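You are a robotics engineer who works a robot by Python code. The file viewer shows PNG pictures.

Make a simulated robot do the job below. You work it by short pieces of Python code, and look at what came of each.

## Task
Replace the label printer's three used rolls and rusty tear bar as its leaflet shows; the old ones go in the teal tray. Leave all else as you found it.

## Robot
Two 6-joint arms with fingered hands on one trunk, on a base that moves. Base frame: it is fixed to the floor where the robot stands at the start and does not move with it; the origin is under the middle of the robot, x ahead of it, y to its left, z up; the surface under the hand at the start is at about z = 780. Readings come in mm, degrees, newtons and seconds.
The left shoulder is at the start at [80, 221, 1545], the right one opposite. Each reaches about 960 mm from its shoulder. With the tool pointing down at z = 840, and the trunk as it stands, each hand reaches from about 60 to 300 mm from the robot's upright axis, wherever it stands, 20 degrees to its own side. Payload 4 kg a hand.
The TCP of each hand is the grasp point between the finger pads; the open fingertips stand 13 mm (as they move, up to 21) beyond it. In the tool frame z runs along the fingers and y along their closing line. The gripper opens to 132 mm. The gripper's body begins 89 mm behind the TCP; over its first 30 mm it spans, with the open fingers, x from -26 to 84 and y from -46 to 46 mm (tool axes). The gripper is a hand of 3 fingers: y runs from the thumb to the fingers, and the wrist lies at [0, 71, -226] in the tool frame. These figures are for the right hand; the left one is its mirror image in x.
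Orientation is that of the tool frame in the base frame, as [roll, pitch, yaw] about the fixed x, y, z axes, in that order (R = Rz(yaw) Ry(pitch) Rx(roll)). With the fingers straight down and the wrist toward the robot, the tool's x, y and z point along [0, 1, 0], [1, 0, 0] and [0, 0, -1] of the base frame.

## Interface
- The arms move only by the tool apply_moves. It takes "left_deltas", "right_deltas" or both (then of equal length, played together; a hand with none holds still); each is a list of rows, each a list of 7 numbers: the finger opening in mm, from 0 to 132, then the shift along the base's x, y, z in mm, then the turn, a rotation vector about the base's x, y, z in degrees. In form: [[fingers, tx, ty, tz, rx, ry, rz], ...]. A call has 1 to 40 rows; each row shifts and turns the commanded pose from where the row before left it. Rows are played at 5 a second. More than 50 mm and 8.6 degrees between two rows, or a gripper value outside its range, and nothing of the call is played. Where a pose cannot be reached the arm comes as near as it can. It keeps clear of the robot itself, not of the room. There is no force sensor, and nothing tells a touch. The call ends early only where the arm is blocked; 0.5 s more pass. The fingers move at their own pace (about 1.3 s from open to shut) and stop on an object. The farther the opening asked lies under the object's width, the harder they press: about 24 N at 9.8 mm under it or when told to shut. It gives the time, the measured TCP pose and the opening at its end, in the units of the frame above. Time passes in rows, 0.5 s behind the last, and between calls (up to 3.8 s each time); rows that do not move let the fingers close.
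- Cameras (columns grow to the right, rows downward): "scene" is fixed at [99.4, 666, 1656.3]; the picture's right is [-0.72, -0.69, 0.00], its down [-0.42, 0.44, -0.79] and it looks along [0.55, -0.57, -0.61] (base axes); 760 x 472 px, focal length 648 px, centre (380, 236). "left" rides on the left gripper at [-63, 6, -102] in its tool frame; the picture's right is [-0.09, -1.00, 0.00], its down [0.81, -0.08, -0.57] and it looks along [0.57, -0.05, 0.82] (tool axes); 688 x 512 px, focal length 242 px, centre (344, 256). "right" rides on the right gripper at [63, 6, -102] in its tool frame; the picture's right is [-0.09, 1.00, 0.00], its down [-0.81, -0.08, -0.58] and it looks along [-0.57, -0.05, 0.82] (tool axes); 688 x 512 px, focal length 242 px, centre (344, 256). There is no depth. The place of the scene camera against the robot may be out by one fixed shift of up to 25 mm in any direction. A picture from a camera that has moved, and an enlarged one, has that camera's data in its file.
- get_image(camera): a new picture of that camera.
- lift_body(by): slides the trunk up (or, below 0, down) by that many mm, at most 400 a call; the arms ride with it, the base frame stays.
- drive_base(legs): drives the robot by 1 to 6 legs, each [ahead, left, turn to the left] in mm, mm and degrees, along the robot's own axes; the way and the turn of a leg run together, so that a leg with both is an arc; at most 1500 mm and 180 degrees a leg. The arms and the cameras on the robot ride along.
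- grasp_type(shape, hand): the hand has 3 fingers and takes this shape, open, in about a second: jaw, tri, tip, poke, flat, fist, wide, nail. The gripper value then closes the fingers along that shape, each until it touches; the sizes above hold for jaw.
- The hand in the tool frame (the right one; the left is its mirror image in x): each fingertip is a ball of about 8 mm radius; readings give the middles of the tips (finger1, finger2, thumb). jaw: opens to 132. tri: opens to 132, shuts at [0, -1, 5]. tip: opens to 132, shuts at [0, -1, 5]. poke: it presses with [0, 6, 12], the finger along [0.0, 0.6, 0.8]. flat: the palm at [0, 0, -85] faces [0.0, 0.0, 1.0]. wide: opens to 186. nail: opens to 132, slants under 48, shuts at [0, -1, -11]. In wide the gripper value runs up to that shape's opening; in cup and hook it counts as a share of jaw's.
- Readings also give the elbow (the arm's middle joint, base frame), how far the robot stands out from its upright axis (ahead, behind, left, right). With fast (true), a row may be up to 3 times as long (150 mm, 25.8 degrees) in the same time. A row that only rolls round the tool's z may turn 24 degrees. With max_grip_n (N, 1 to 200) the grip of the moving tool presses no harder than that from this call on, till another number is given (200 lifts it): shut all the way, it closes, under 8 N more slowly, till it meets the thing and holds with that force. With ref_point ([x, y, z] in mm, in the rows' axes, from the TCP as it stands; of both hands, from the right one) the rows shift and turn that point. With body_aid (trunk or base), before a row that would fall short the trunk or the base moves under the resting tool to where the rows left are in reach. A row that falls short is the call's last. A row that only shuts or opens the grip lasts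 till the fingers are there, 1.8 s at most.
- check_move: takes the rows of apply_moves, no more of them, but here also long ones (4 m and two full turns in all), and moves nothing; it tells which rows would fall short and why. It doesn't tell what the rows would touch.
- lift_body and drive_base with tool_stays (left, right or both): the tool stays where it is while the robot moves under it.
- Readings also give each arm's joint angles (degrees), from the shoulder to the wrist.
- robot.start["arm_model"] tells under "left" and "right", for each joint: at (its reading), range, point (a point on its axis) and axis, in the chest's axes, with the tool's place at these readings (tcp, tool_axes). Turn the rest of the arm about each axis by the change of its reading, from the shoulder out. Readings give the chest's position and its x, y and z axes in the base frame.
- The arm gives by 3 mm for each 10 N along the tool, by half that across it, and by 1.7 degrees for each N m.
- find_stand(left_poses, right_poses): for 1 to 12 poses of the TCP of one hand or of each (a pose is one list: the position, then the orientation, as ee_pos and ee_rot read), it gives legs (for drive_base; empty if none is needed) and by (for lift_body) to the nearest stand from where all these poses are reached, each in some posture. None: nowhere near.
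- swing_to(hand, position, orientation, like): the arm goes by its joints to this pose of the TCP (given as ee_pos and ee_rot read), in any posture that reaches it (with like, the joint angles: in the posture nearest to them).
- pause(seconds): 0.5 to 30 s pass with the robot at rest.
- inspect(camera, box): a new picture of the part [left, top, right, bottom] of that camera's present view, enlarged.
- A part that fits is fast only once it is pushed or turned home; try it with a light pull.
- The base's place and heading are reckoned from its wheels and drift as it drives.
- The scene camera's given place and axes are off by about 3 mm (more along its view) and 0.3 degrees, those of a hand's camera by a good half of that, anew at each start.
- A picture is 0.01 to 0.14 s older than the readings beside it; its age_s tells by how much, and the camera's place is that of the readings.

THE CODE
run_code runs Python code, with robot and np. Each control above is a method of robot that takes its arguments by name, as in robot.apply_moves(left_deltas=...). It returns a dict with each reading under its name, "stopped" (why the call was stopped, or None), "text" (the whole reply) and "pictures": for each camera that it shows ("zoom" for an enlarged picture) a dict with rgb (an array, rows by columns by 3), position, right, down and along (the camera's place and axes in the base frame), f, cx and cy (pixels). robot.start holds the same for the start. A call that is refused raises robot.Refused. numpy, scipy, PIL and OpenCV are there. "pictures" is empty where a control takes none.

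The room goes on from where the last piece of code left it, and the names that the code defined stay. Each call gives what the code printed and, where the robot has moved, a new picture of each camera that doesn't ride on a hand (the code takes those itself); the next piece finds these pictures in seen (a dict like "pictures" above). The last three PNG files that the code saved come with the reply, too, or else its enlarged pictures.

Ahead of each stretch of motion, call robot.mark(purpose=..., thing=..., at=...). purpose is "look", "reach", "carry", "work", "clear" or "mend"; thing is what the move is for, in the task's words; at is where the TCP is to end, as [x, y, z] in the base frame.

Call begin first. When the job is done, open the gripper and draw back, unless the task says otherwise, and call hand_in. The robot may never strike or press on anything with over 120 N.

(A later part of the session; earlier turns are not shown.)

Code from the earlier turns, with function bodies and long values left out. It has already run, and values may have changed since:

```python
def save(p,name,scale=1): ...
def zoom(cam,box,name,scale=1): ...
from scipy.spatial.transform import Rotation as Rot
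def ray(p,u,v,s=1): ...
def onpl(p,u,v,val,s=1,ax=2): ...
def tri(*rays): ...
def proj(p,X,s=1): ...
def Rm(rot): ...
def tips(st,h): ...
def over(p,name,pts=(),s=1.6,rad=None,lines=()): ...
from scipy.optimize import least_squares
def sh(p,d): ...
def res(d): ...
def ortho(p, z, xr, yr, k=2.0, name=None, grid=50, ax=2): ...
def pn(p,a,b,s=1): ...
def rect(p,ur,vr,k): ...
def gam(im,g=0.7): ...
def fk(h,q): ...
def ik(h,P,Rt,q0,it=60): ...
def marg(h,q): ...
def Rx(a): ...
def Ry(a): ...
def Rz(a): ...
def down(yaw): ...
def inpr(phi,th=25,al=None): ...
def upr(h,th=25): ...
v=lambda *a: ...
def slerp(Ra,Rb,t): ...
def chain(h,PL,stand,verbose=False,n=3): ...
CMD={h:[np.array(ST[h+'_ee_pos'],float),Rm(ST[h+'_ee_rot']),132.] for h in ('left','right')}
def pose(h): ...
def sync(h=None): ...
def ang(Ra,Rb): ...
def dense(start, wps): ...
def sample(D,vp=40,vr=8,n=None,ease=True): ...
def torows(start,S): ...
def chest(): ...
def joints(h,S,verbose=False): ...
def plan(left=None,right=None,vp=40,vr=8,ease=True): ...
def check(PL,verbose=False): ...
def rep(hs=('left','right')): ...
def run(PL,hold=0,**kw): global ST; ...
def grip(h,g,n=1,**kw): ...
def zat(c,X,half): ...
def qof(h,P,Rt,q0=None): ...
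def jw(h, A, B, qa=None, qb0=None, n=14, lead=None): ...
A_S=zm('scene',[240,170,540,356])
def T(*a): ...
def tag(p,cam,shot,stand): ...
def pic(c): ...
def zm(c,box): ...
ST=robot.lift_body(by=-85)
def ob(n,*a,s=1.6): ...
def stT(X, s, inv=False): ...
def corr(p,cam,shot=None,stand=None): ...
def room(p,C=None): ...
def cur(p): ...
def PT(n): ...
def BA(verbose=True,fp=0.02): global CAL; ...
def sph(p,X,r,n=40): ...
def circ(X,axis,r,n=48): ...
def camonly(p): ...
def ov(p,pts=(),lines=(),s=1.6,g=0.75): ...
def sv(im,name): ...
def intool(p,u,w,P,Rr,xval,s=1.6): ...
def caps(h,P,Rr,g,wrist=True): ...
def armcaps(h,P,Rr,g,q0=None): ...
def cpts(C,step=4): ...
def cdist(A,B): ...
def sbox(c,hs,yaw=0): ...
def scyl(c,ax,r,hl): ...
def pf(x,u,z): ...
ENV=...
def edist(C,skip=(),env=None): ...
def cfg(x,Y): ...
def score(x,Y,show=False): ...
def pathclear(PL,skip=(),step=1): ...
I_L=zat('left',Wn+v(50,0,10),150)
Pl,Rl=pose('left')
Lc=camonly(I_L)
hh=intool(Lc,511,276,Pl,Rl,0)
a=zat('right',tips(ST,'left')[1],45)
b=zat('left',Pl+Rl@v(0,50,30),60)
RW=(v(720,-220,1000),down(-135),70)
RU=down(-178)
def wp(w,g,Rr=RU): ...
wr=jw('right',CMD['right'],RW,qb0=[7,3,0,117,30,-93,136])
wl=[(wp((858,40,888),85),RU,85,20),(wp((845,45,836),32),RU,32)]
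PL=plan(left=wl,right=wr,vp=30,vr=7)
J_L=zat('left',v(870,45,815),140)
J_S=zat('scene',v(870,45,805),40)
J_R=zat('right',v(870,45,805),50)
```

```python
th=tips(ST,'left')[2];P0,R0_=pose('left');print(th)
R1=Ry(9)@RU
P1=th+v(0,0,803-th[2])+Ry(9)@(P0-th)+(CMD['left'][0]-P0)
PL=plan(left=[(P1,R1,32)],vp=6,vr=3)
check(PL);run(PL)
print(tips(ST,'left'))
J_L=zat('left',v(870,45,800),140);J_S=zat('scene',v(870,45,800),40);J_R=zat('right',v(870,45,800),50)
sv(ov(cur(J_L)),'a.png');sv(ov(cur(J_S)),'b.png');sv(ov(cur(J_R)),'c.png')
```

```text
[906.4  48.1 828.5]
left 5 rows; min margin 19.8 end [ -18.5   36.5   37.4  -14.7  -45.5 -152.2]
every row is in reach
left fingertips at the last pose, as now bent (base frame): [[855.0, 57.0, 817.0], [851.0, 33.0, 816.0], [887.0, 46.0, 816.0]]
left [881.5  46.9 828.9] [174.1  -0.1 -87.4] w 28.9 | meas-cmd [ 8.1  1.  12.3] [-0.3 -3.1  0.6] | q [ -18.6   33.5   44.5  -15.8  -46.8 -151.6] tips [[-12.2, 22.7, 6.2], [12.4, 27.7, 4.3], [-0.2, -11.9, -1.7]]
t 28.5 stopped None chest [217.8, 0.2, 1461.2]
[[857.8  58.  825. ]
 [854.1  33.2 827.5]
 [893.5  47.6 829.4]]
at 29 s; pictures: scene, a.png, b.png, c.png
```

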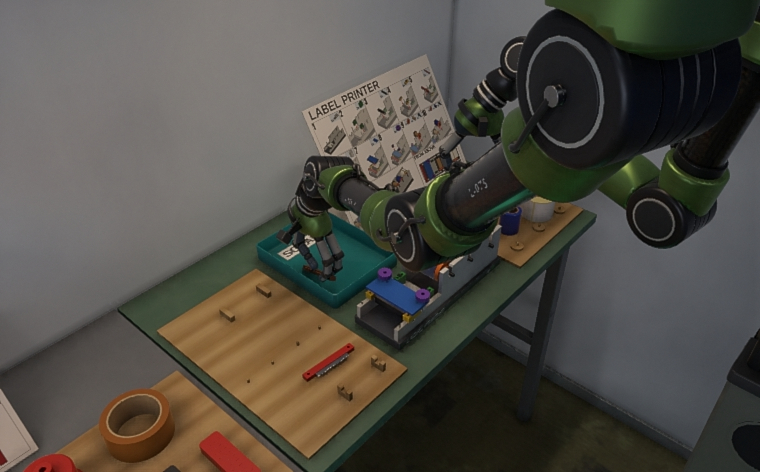

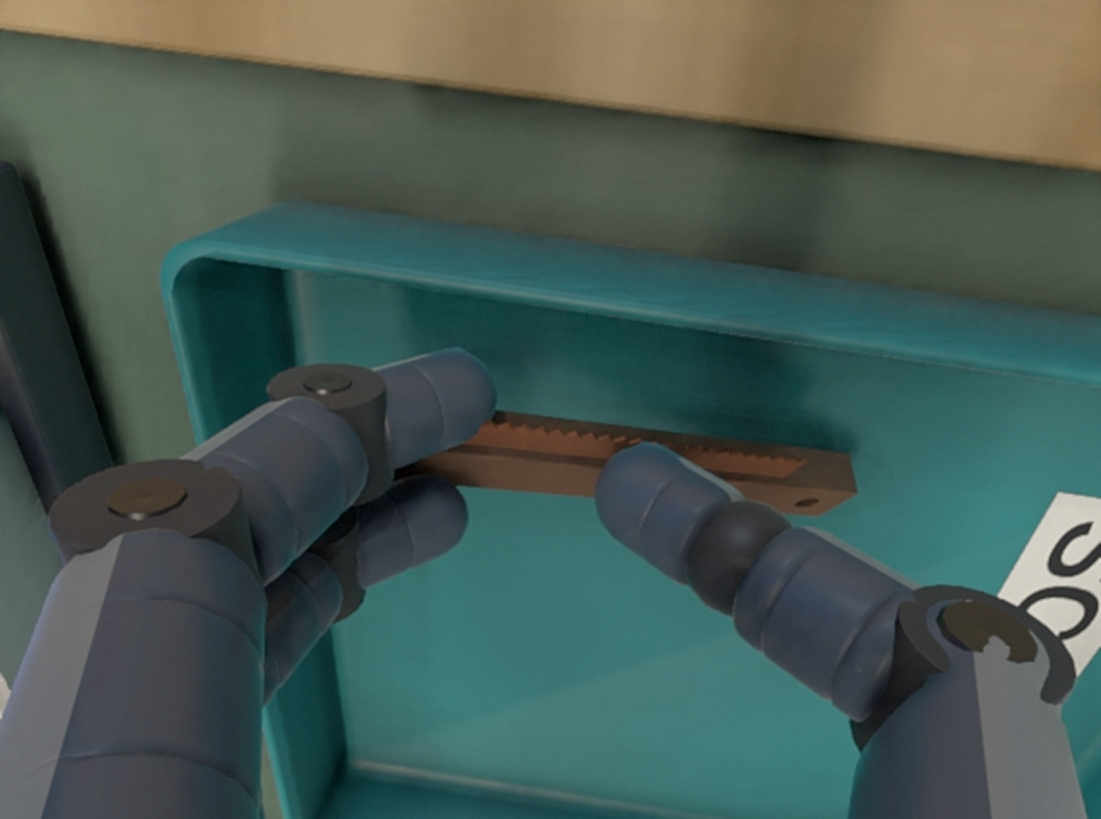

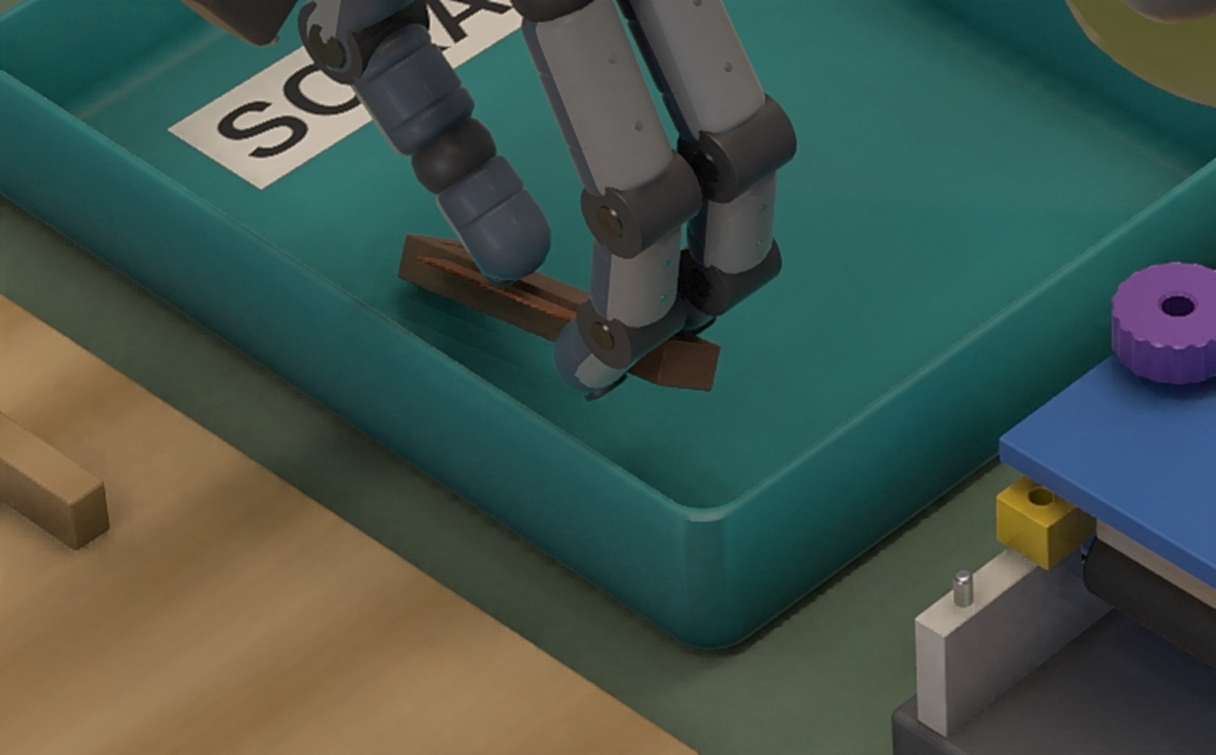

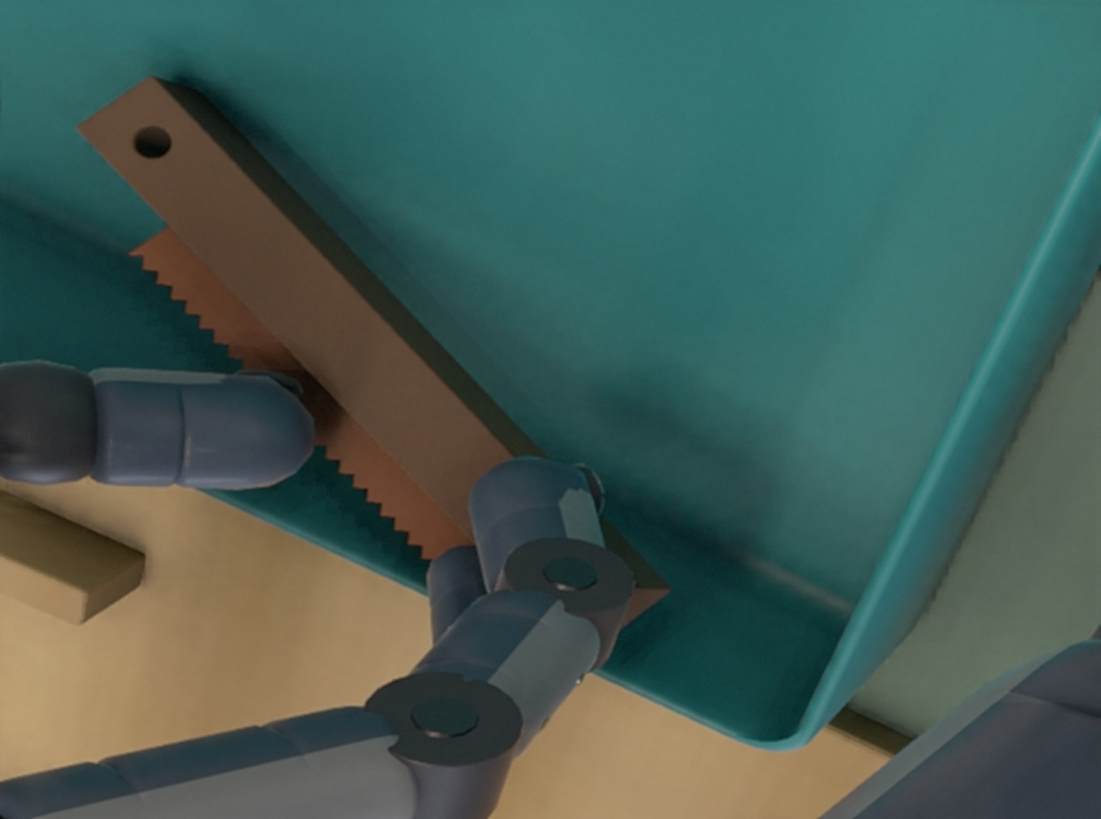

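```python
P,Rr,_=CMD['left']
run({'left':[[P,Rr,g] for g in (45,58,70,78,78)]})
print(tips(ST,'left'))
J_L=zat('left',v(870,45,800),140);J_S=zat('scene',v(870,45,800),40);J_R=zat('right',v(870,45,800),50)
sv(ov(cur(J_L)),'a.png');sv(ov(cur(J_S)),'b.png');sv(ov(cur(J_R)),'c.png')
```

```text
left [873.5  46.1 815.7] [170.9   0.3 -88.1] w 80.8 | meas-cmd [ 0.1  0.2 -0.9] [-0.   0.1 -0.1] | q [ -18.6   35.2   39.8  -14.6  -46.6 -152.5] tips [[-12.1, 47.3, 5.5], [11.5, 53.9, 5.2], [0.4, -48.6, 4.7]]
t 32.4 stopped None chest [221.7, 0.1, 1460.8]
[[825.6  56.6 817.8]
 [819.9  32.8 819. ]
 [920.7  47.3 803.4]]
at 32 s; pictures: scene, a.png, b.png, c.png
```

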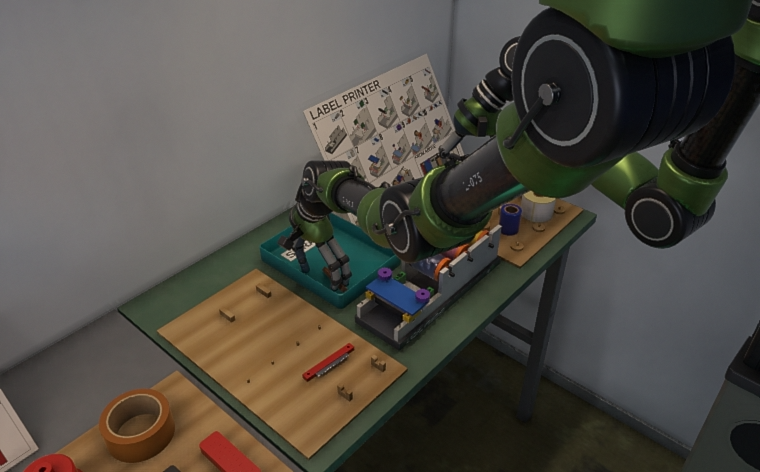

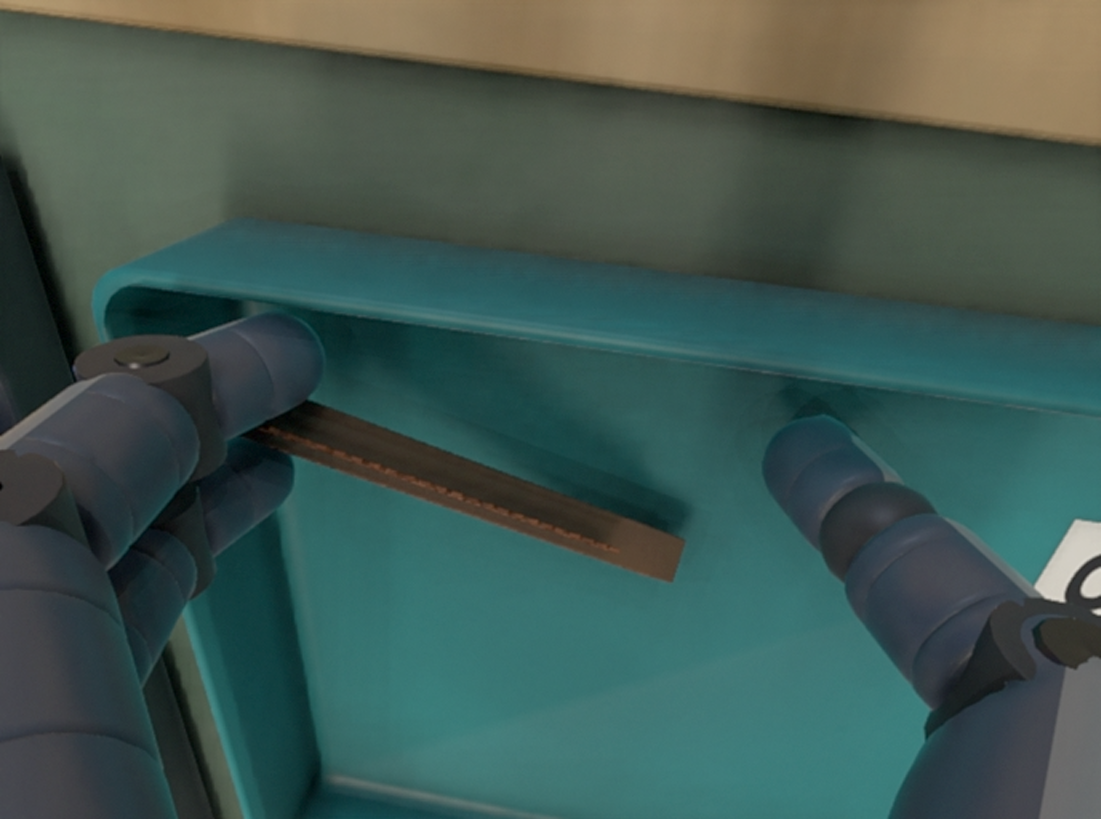

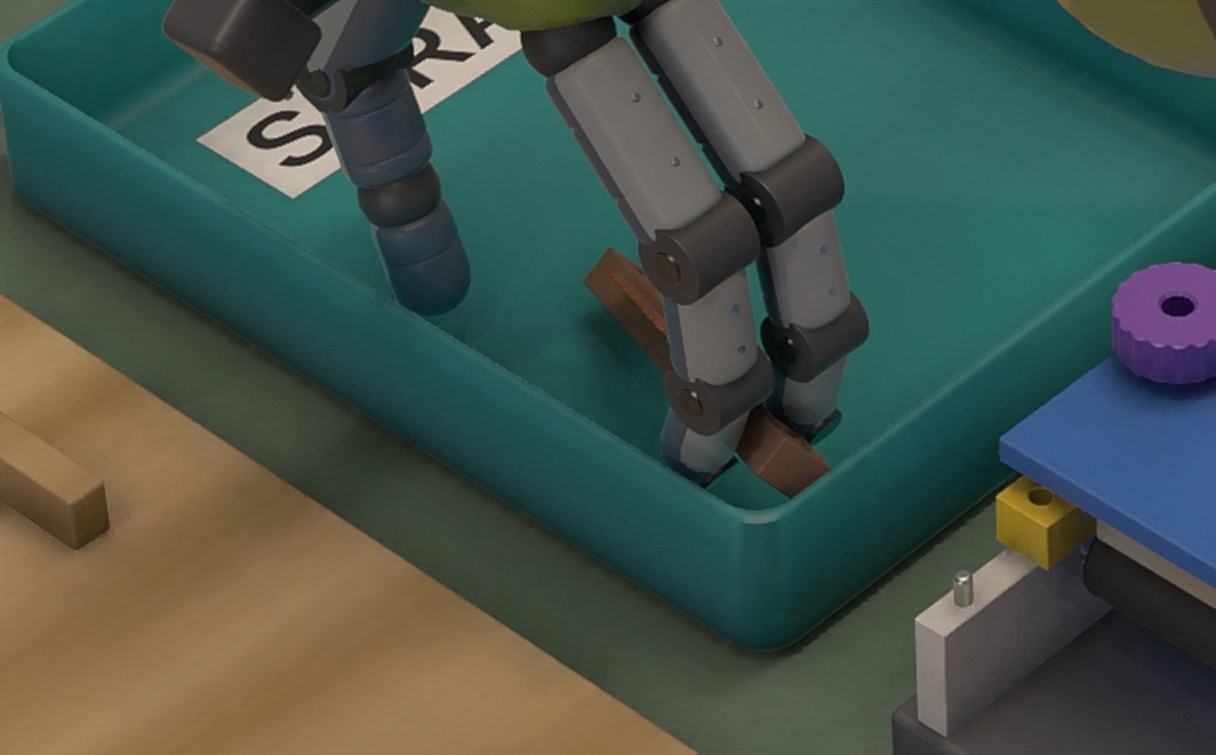

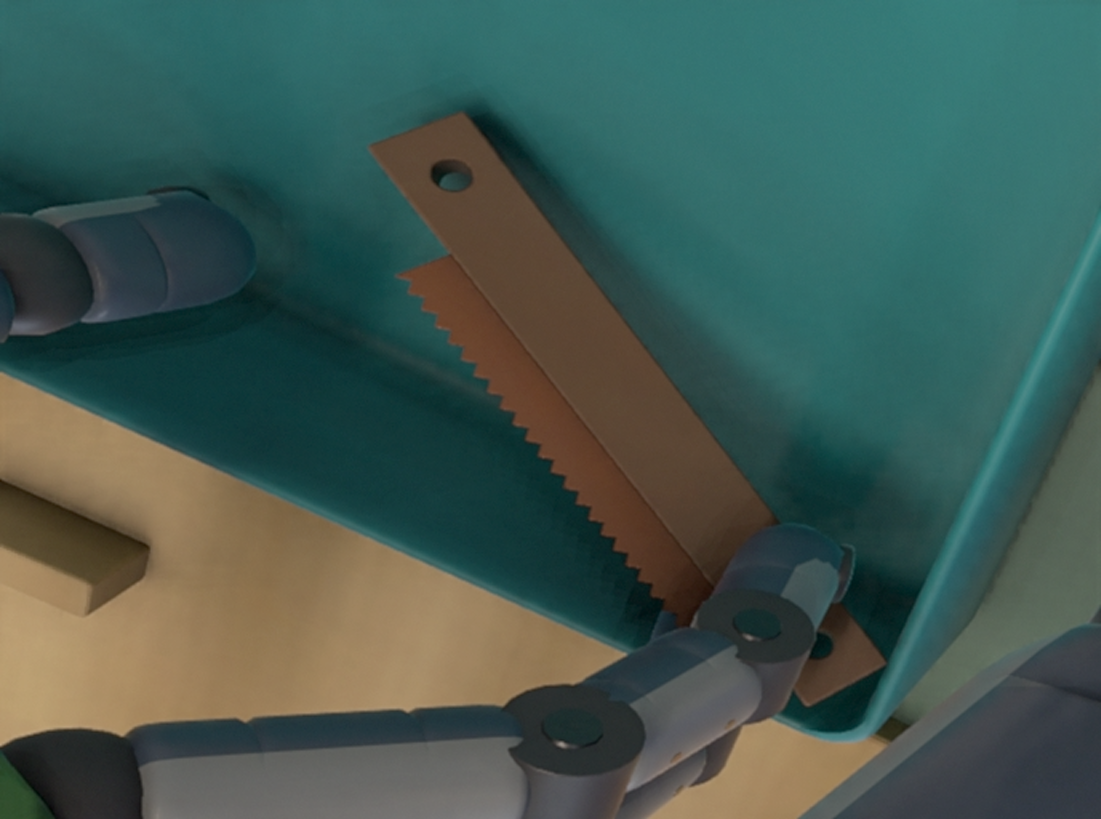

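```python
Rc_,Lc,Sc_=cur(J_R),cur(J_L),cur(J_S)
# bar frame: x along (far +), y to blade, z up; origin centre of top face
HB=53.3;WB=6.85
obs=[(Rc_,451,175,(45.3,0,0)),(Rc_,818,645,(-45.3,0,0)),(Rc_,369,148,(HB,WB,0)),(Rc_,463,112,(HB,-WB,0)),(Rc_,886,663,(-HB,-WB,0)),(Rc_,808,706,(-HB,WB,0)),
 (Lc,674,582,(HB,WB,0)),(Lc,684,539,(HB,WB,-10)),(Sc_,611,248,(HB,WB,0)),(Sc_,584,281,(HB,WB,-10))]
def fitpose(obs,P0,R0_):
    def f(x): 
        Rr=Rot.from_rotvec(x[3:]).as_matrix()@R0_
        return np.concatenate([proj(p,x[:3]+Rr@np.array(X,float),1.6)-(u,w) for p,u,w,X in obs])
    s=least_squares(f,np.r_[P0,0,0,0]);return s.x[:3],Rot.from_rotvec(s.x[3:]).as_matrix()@R0_,s.fun
Pb,Rb,e=fitpose(obs,v(850,35,805),Rz(-15)@Ry(15)@Rx(55));print(Pb,Rb*100,e)
tp=tips(ST,'left');print('tips in bar frame',(tp-Pb)@Rb)
print('corners z',[(Pb+Rb@v(x,y,z)) for x in (HB,-HB) for y in (WB,-WB) for z in (0,-10)])
a=zat('scene',tp[:2].mean(0),18);b=zat('right',tp[:2].mean(0),22);c=zat('left',tp[:2].mean(0),50)
sv(ov(cur(a),tp,g=0.5),'a.png');sv(ov(cur(b),tp,g=0.5),'b.png');sv(ov(cur(c),tp,g=0.5),'c.png')
```

```text
[851.1  28.  807.6] [[ 89.2  42.8 -14.7]
 [-38.9  55.9 -73.2]
 [-23.1  71.   66.5]] [ 0.2  0.5 -1.2 -0.8 -1.8  0.2  0.4  0.6 -0.6 -2.3 -1.5 -2.4 -7.1 -4.1 -2.2 -4.7  0.6 -4.8 -0.1 -1.8]
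tips in bar frame [[-36.3  12.3 -10.4]
 [-32.4  -2.6   8.7]
 [ 55.6  37.5 -27.2]]
corners z [array([901.6,  11.2, 800.2]), array([903. ,  18.5, 793.5]), array([895.7,   3.5, 790.4]), array([897.2,  10.8, 783.8]), array([806.5,  52.6, 824.8]), array([808. ,  59.9, 818.1]), array([800.6,  44.9, 815.1]), array([802.1,  52.3, 808.4])]
at 32 s; pictures: a.png, b.png, c.png
```

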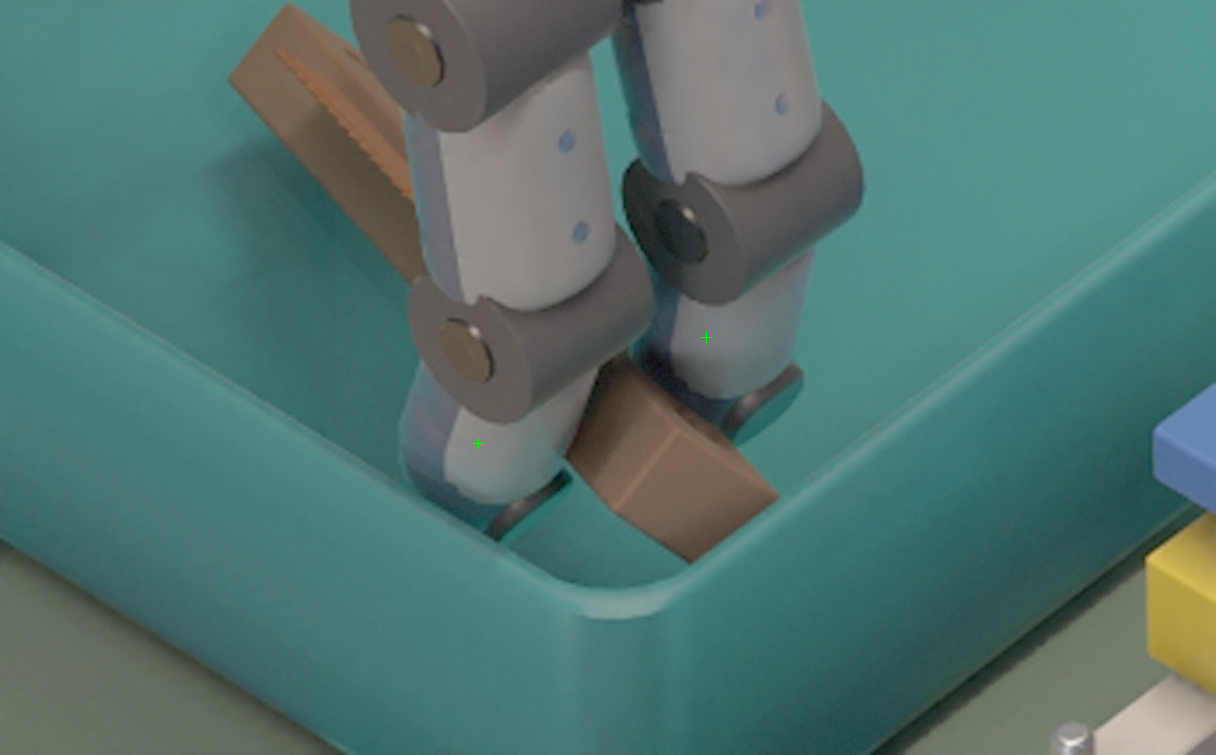

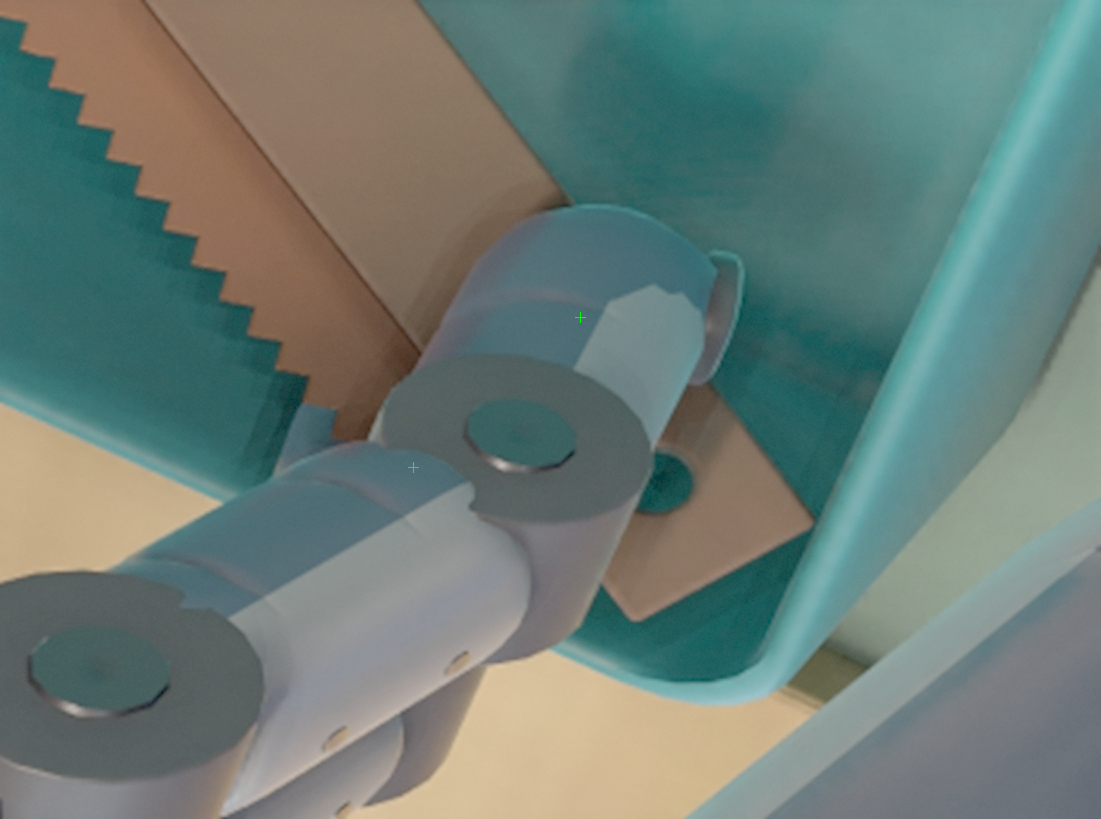

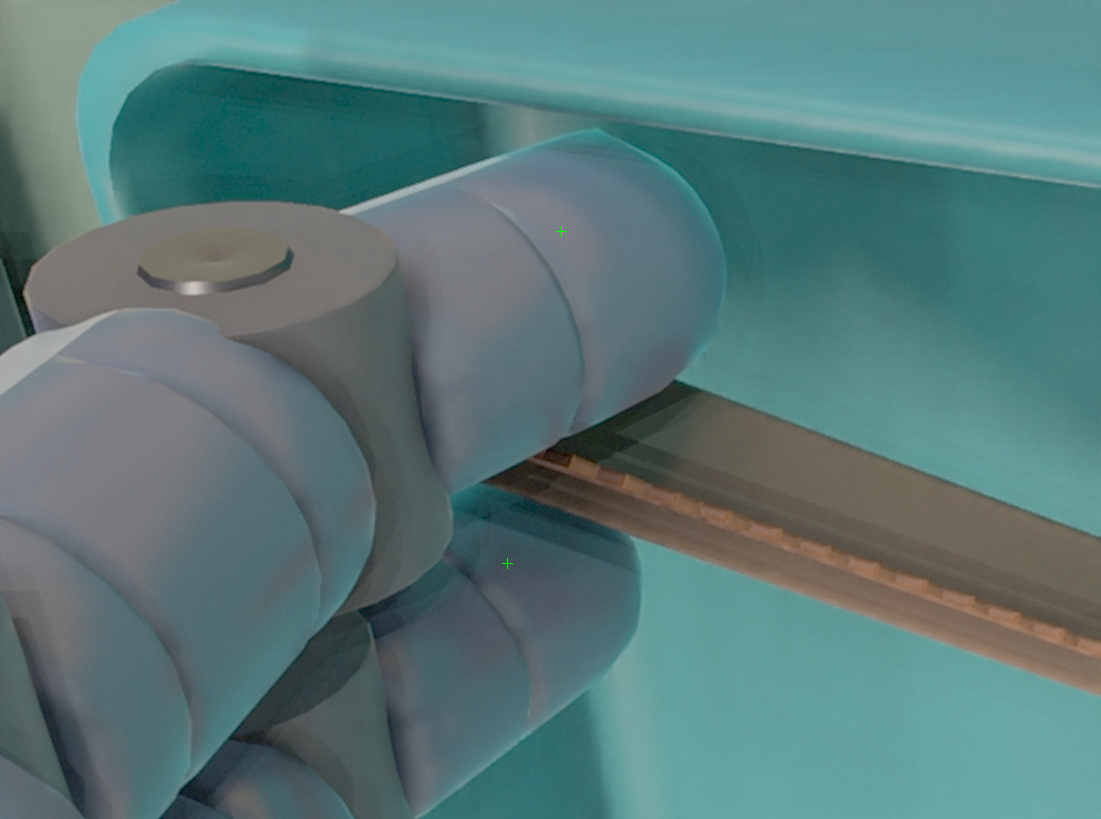

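```python
robot.mark(purpose='mend',thing='rusty tear bar',at=[922,25,880])
R1=Ry(6)@RU
wl=[(wp((835,36,850),95,R1),R1,95,15),(wp((846,22,884),132,R1),R1,132)]
PL=plan(left=wl,vp=16,vr=3);check(PL);run(PL,hold=2)
print(tips(ST,'left'))
J_L=zat('left',v(870,25,830),140);J_S=zat('scene',v(870,25,820),50);J_R=zat('right',v(870,25,820),60)
sv(ov(cur(J_L)),'a.png');sv(ov(cur(J_S)),'b.png');sv(ov(cur(J_R)),'c.png')
```

```text
left 7 rows; min margin 19.9 end [ -19.2   43.9   34.   -16.   -46.9 -151.4]
every row is in reach
left fingertips at the last pose, as now bent (base frame): [[875.0, 35.0, 876.0], [869.0, 11.0, 877.0], [970.0, 26.0, 867.0]]
left [922.5  25.4 876.6] [174.    0.3 -88.1] w 131.5 | meas-cmd [-0.1  0.7 -0.4] [ 0.1  0.  -0.1] | q [ -19.4   42.    37.9  -15.7  -48.8 -151.8] tips [[-11.9, 73.8, 6.8], [11.9, 72.8, 5.4], [0.0, -74.4, 3.4]]
t 34.8 stopped None chest [222.2, 0.1, 1460.8]
[[848.   34.8 877.6]
 [850.   11.1 878.8]
 [996.1  27.9 865.4]]
at 35 s; pictures: scene, a.png, b.png, c.png
```

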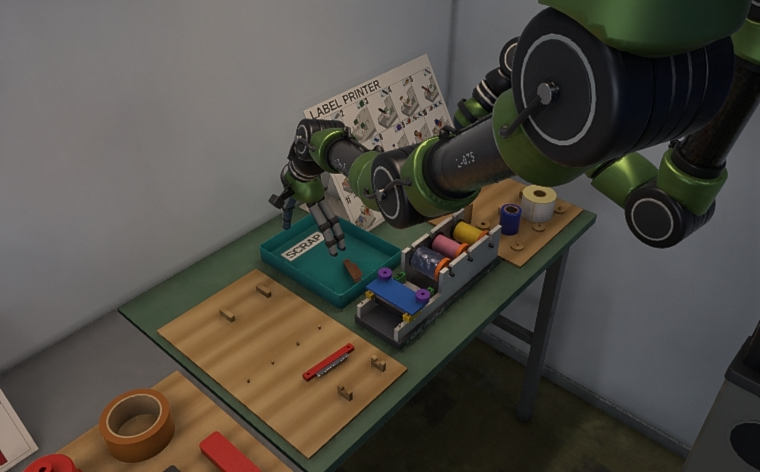

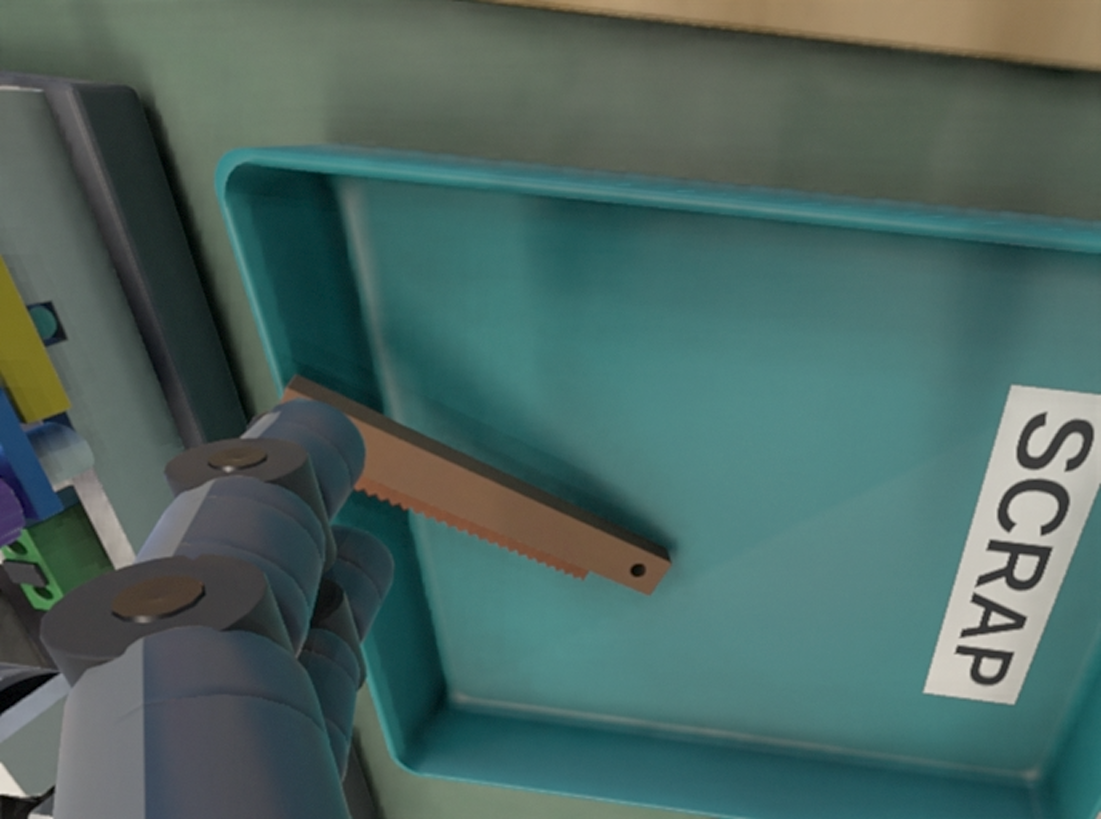

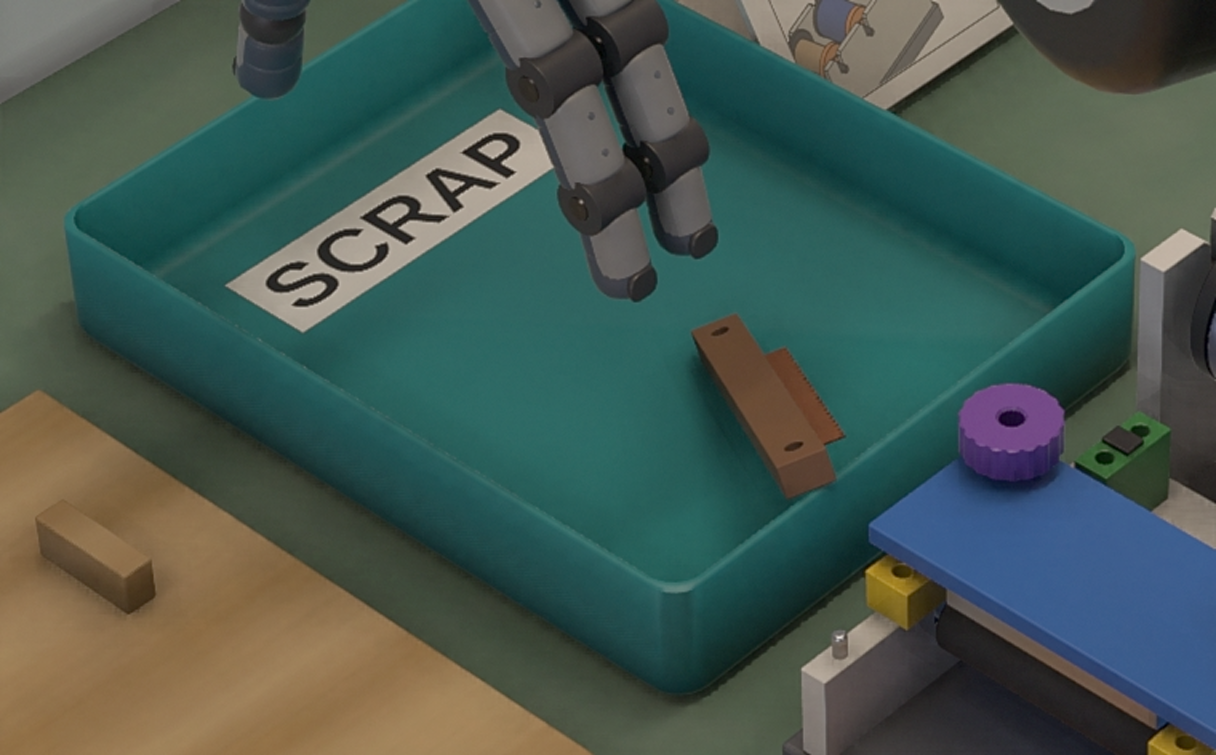

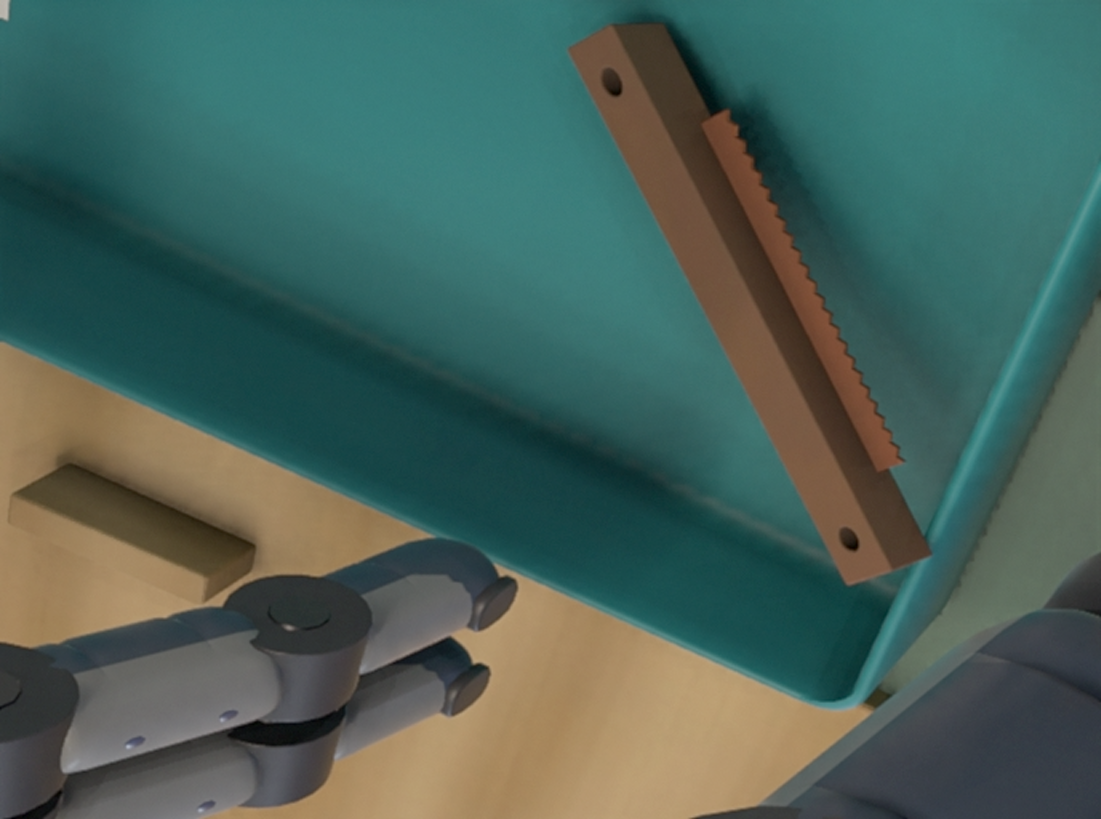

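```python
Rc_,Lc,Sc_=cur(J_R),cur(J_L),cur(J_S)
f_=T((Rc_,611,82),(Lc,638,570),(Sc_,720,331));n_=T((Rc_,849,538),(Sc_,794,446));print(f_,n_)
print('near end corners',T((Rc_,932,552),(Sc_,836,482)),T((Lc,295,375),(Sc_,787,498)))
print('tray rim corners',[onpl(Sc_,*p,818,1.6) for p in ((680,590),(67,217),(1131,238))])
print('before',[onpl(cur(A_S),*p,818,1.6) for p in ((393,535),(68,327),(645,342))])
```

```text
(array([884.7, -34.1, 796.8]), array([0.4, 1.2, 0.9])) (array([810.9,  10.3, 825.9]), array([0.1, 0.1]))
near end corners (array([797.8,   8.4, 820.4]), array([0.4, 0.4])) (array([803.9,  19.2, 818.5]), array([0.7, 0.7]))
tray rim corners [array([798.9,  62.9, 818. ]), array([1032. ,   74.5,  818. ]), array([ 811.8, -121.7,  818. ])]
before [array([791.3,  81.1, 818. ]), array([1024.2,   88.9,  818. ]), array([ 801.8, -105.4,  818. ])]
at 35 s; pictures: none, as the robot has not moved
```

```python
for k,c_ in (('trayN',v(807,-29,799)),('trayF',v(1036,-17,799)),('trayL',v(916,69,799)),('trayR',v(926,-115,799))):
    ENV[k]=sbox(c_,v(2.5,94,19) if k in('trayN','trayF') else v(117,2.5,19),3.3)
f1=v(-12,74,5)
def fp(p): return v(*p)-RU@f1
robot.mark(purpose='mend',thing='rusty tear bar',at=list(fp((834,18,816))))
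PL=plan(left=[(fp((826,-30,850)),RU,132,12),(fp((825,-28,816)),RU,132,8),(fp((834,18,816)),RU,132)],vp=18,vr=3)
check(PL);pathclear(PL);run(PL)
n1,n2=PT('nh1'),PT('nh2');NC=(n1+n2)/2;NY=np.degrees(np.arctan2(*(n1-n2)[[1,0]]));print(NC,NY)
RN=down(NY-5.7);PN=NC-RN@v(6,0,0)
robot.mark(purpose='reach',thing='new tear bar',at=[PN[0],PN[1],800])
PL=plan(left=[(CMD['left'][0]+v(-5,5,55),RU,132,30),(v(PN[0],PN[1],872),RN,122,25),(v(PN[0],PN[1],835),RN,122)])
check(PL);pathclear(PL)
sv(ov(cur(zat('scene',v(870,25,820),50))),'b.png')
```

```text
left 10 rows; min margin -4.0 end [ -21.9   55.5   -2.   -44.   -21.7 -119.5]
every row is in reach
left fingertips at the last pose, as now bent (base frame): [[835.0, 18.0, 815.0], [835.0, -6.0, 815.0], [984.0, 11.0, 816.0]]
{'left': (7.2, 'trayN', 'fa_dist', 5), 'arms': (np.float64(86.8), 'wrist', 'th_pip', 5)}
left [910.2   8.8 819.8] [-179.8    0.1  -88. ] w 131.8 | meas-cmd [ 1.8  0.2 -1.2] [ 0.1 -0.2 -0. ] | q [ -22.2   39.9   30.5  -26.8  -35.7 -139.1] tips [[-11.7, 74.2, 4.9], [12.1, 73.8, 4.5], [0.0, -74.4, 3.4]]
t 38.1 stopped None chest [222.1, 0.0, 1460.8]
[710.5 178.5 797.8] -93.23599145500502
left 14 rows; min margin 16.4 end [-16.    5.   86.2 -39.8 -95.3 -85.6]
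every row is in reach
left fingertips at the last pose, as now bent (base frame): [[682.0, 108.0, 829.0], [705.0, 104.0, 829.0], [717.0, 253.0, 830.0]]
{'left': (9.6, 'plate', 'fa_dist', 6), 'arms': (np.float64(133.9), 'wrist', 'th_pip', 0)}
at 38 s; pictures: scene, b.png
```

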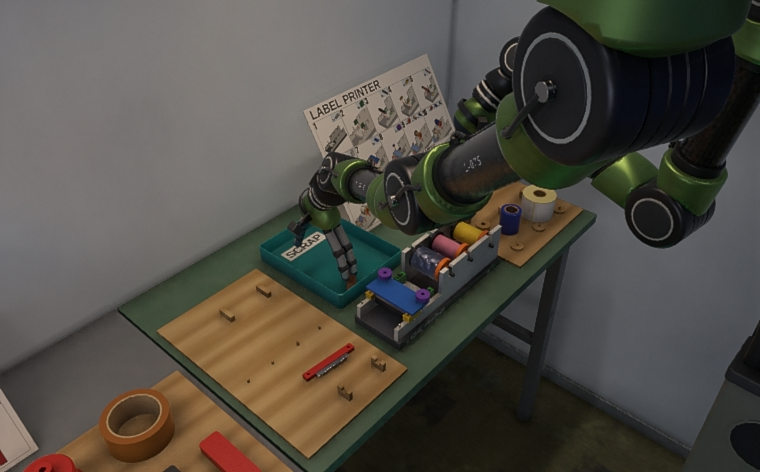

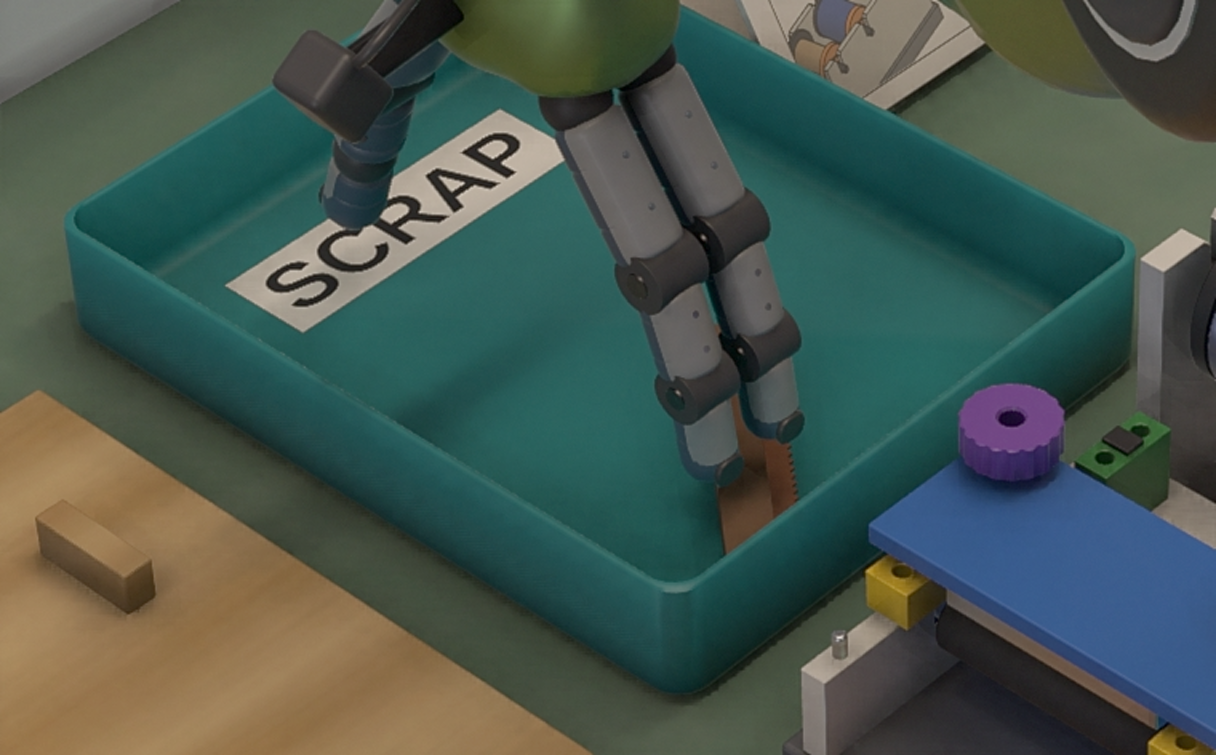

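```python
PL=plan(left=[(CMD['left'][0]+v(-5,15,65),RU,132,30),(v(PN[0],PN[1],885),RN,122,30),(v(PN[0],PN[1],835),RN,122)])
pathclear(PL);run(PL)
K_L=zat('left',NC,130);K_S=zat('scene',NC,45)
sv(ov(camonly(K_L),[n1,n2]),'a.png');sv(ov(cur(K_S),list(tips(ST,'left'))),'b.png');print(tips(ST,'left'))
```

```text
{'left': (21.5, 'plate', 'fa_dist', 6), 'arms': (np.float64(136.5), 'wrist', 'th_pip', 0)}
left [703.6 179.1 834.7] [179.8   0.2  -9.2] w 121.9 | meas-cmd [-1.  -0.3 -0.3] [-0.2  0.2 -0.3] | q [-16.3   4.3  87.4 -39.7 -95.7 -85.8] tips [[-11.3, 67.8, 4.9], [11.8, 69.1, 4.1], [0.3, -70.3, 3.9]]
t 41.9 stopped None chest [221.4, 0.6, 1460.8]
[[681.6 114.  830.1]
 [704.2 109.  830.8]
 [715.1 248.4 830.6]]
at 42 s; pictures: scene, a.png, b.png
```

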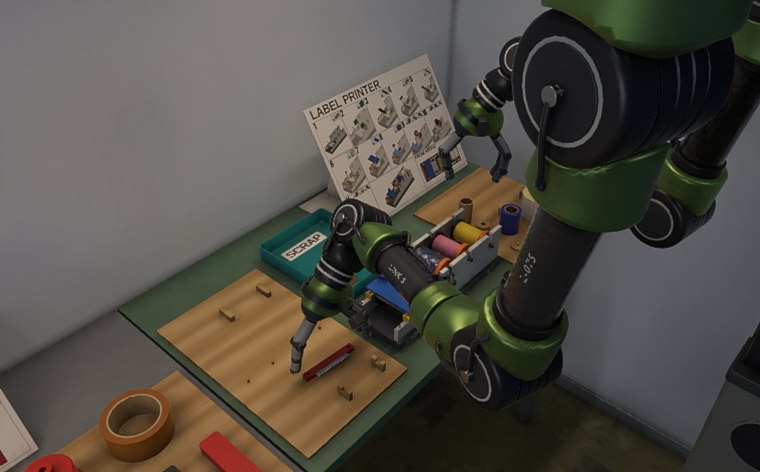

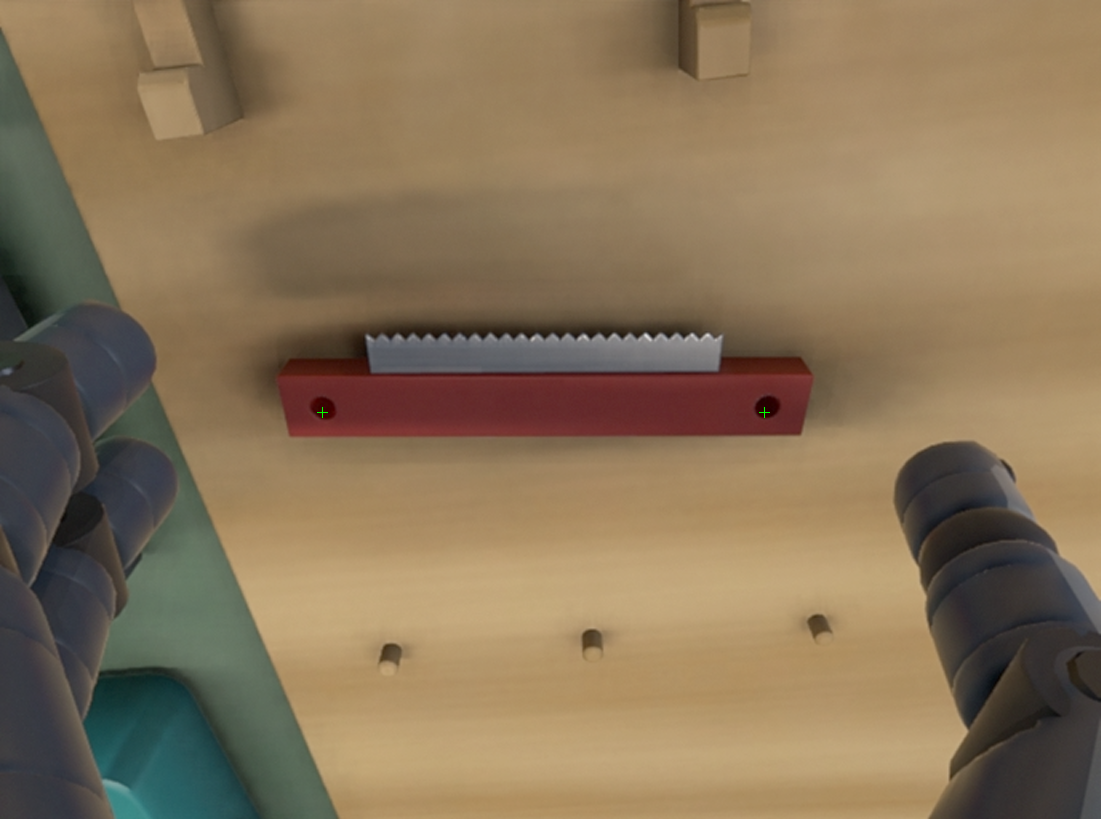

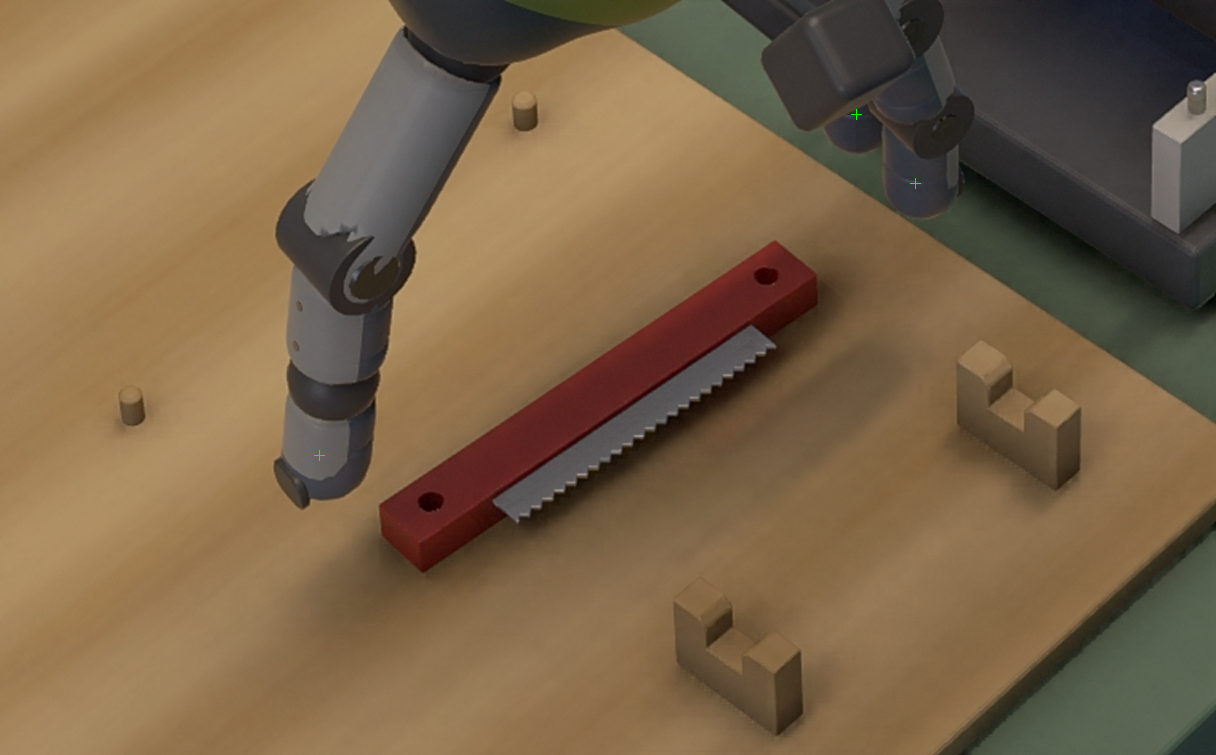

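```python
ob('nh1',(K_L,323,408),(K_S,766,276));ob('nh2',(K_L,767,407.5),(K_S,431,501));BA(False)
pk=camonly(K_L);P,Rr=pose('left')
for z in (797.5,798.5):
    a,b=onpl(pk,323,408,z,1.6),onpl(pk,767,407.5,z,1.6);print(z,a,b,np.linalg.norm(a-b))
print(PT('nh1'),PT('nh2'),np.linalg.norm(PT('holeN')-PT('holeF')))
a,b=onpl(pk,323,408,798,1.6),onpl(pk,767,407.5,798,1.6)
NC=(a+b)/2;NY=np.degrees(np.arctan2(*(a-b)[[1,0]]));Rt=down(NY-5.7);Pt=NC-Rt@v(6,0,0);Pt[2]=799.8
def goal(h,Pt,Rt):
    # command that takes the measured pose to (Pt,Rt)
    P,Rr=pose(h);return CMD[h][0]+(Pt-P),Rt@Rr.T@CMD[h][1]
Pc,Rc2=goal('left',Pt,Rt);print(Pt,NY)
PL=plan(left=[(Pc+v(0,0,15),Rc2,120,8),(Pc,Rc2,118)],vp=14)
run(PL)
M_L=zat('left',NC,150);M_S=zat('scene',NC,40);tp=tips(ST,'left');print(tp)
sv(ov(camonly(M_L),[a,b]),'a.png');sv(ov(cur(M_S),list(tp)),'b.png')
```

```text
cost 26.244783642789745 286
cam left [ 1.4   0.32 -1.48  0.03  0.11 -0.2  -0.  ]
cam right [ 1.14  0.73  3.05  0.05  0.09 -0.03  0.  ]
cam scene [-1.29 -1.38 -6.43 -0.03  0.13  0.04 -0.  ]
stand 1 [-0.15  1.51  0.1 ]
797.5 [707.3 133.2 797.5] [712.5 224.3 797.5] 91.23989821835774
798.5 [706.8 133.6 798.5] [712.  224.  798.5] 90.59595116317068
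[707.6 133.1 797.4] [712.5 224.  798. ] 90.71146871550644
[703.7 179.7 799.8] -93.28367804558481
left [703.7 180.9 801.2] [-179.9   -0.1   -8.6] w 117.7 | meas-cmd [-1.   0.9  1.1] [-0.1  0.1  0.1] | q [-16.1   5.   80.8 -39.8 -91.2 -81.5] tips [[-11.8, 67.1, 4.6], [12.3, 66.3, 4.5], [0.0, -67.5, 3.1]]
t 43.1 stopped None chest [221.2, 0.6, 1460.8]
[[682.  116.3 796.5]
 [706.  113.5 796.6]
 [713.8 247.6 798.2]]
at 43 s; pictures: scene, a.png, b.png
```

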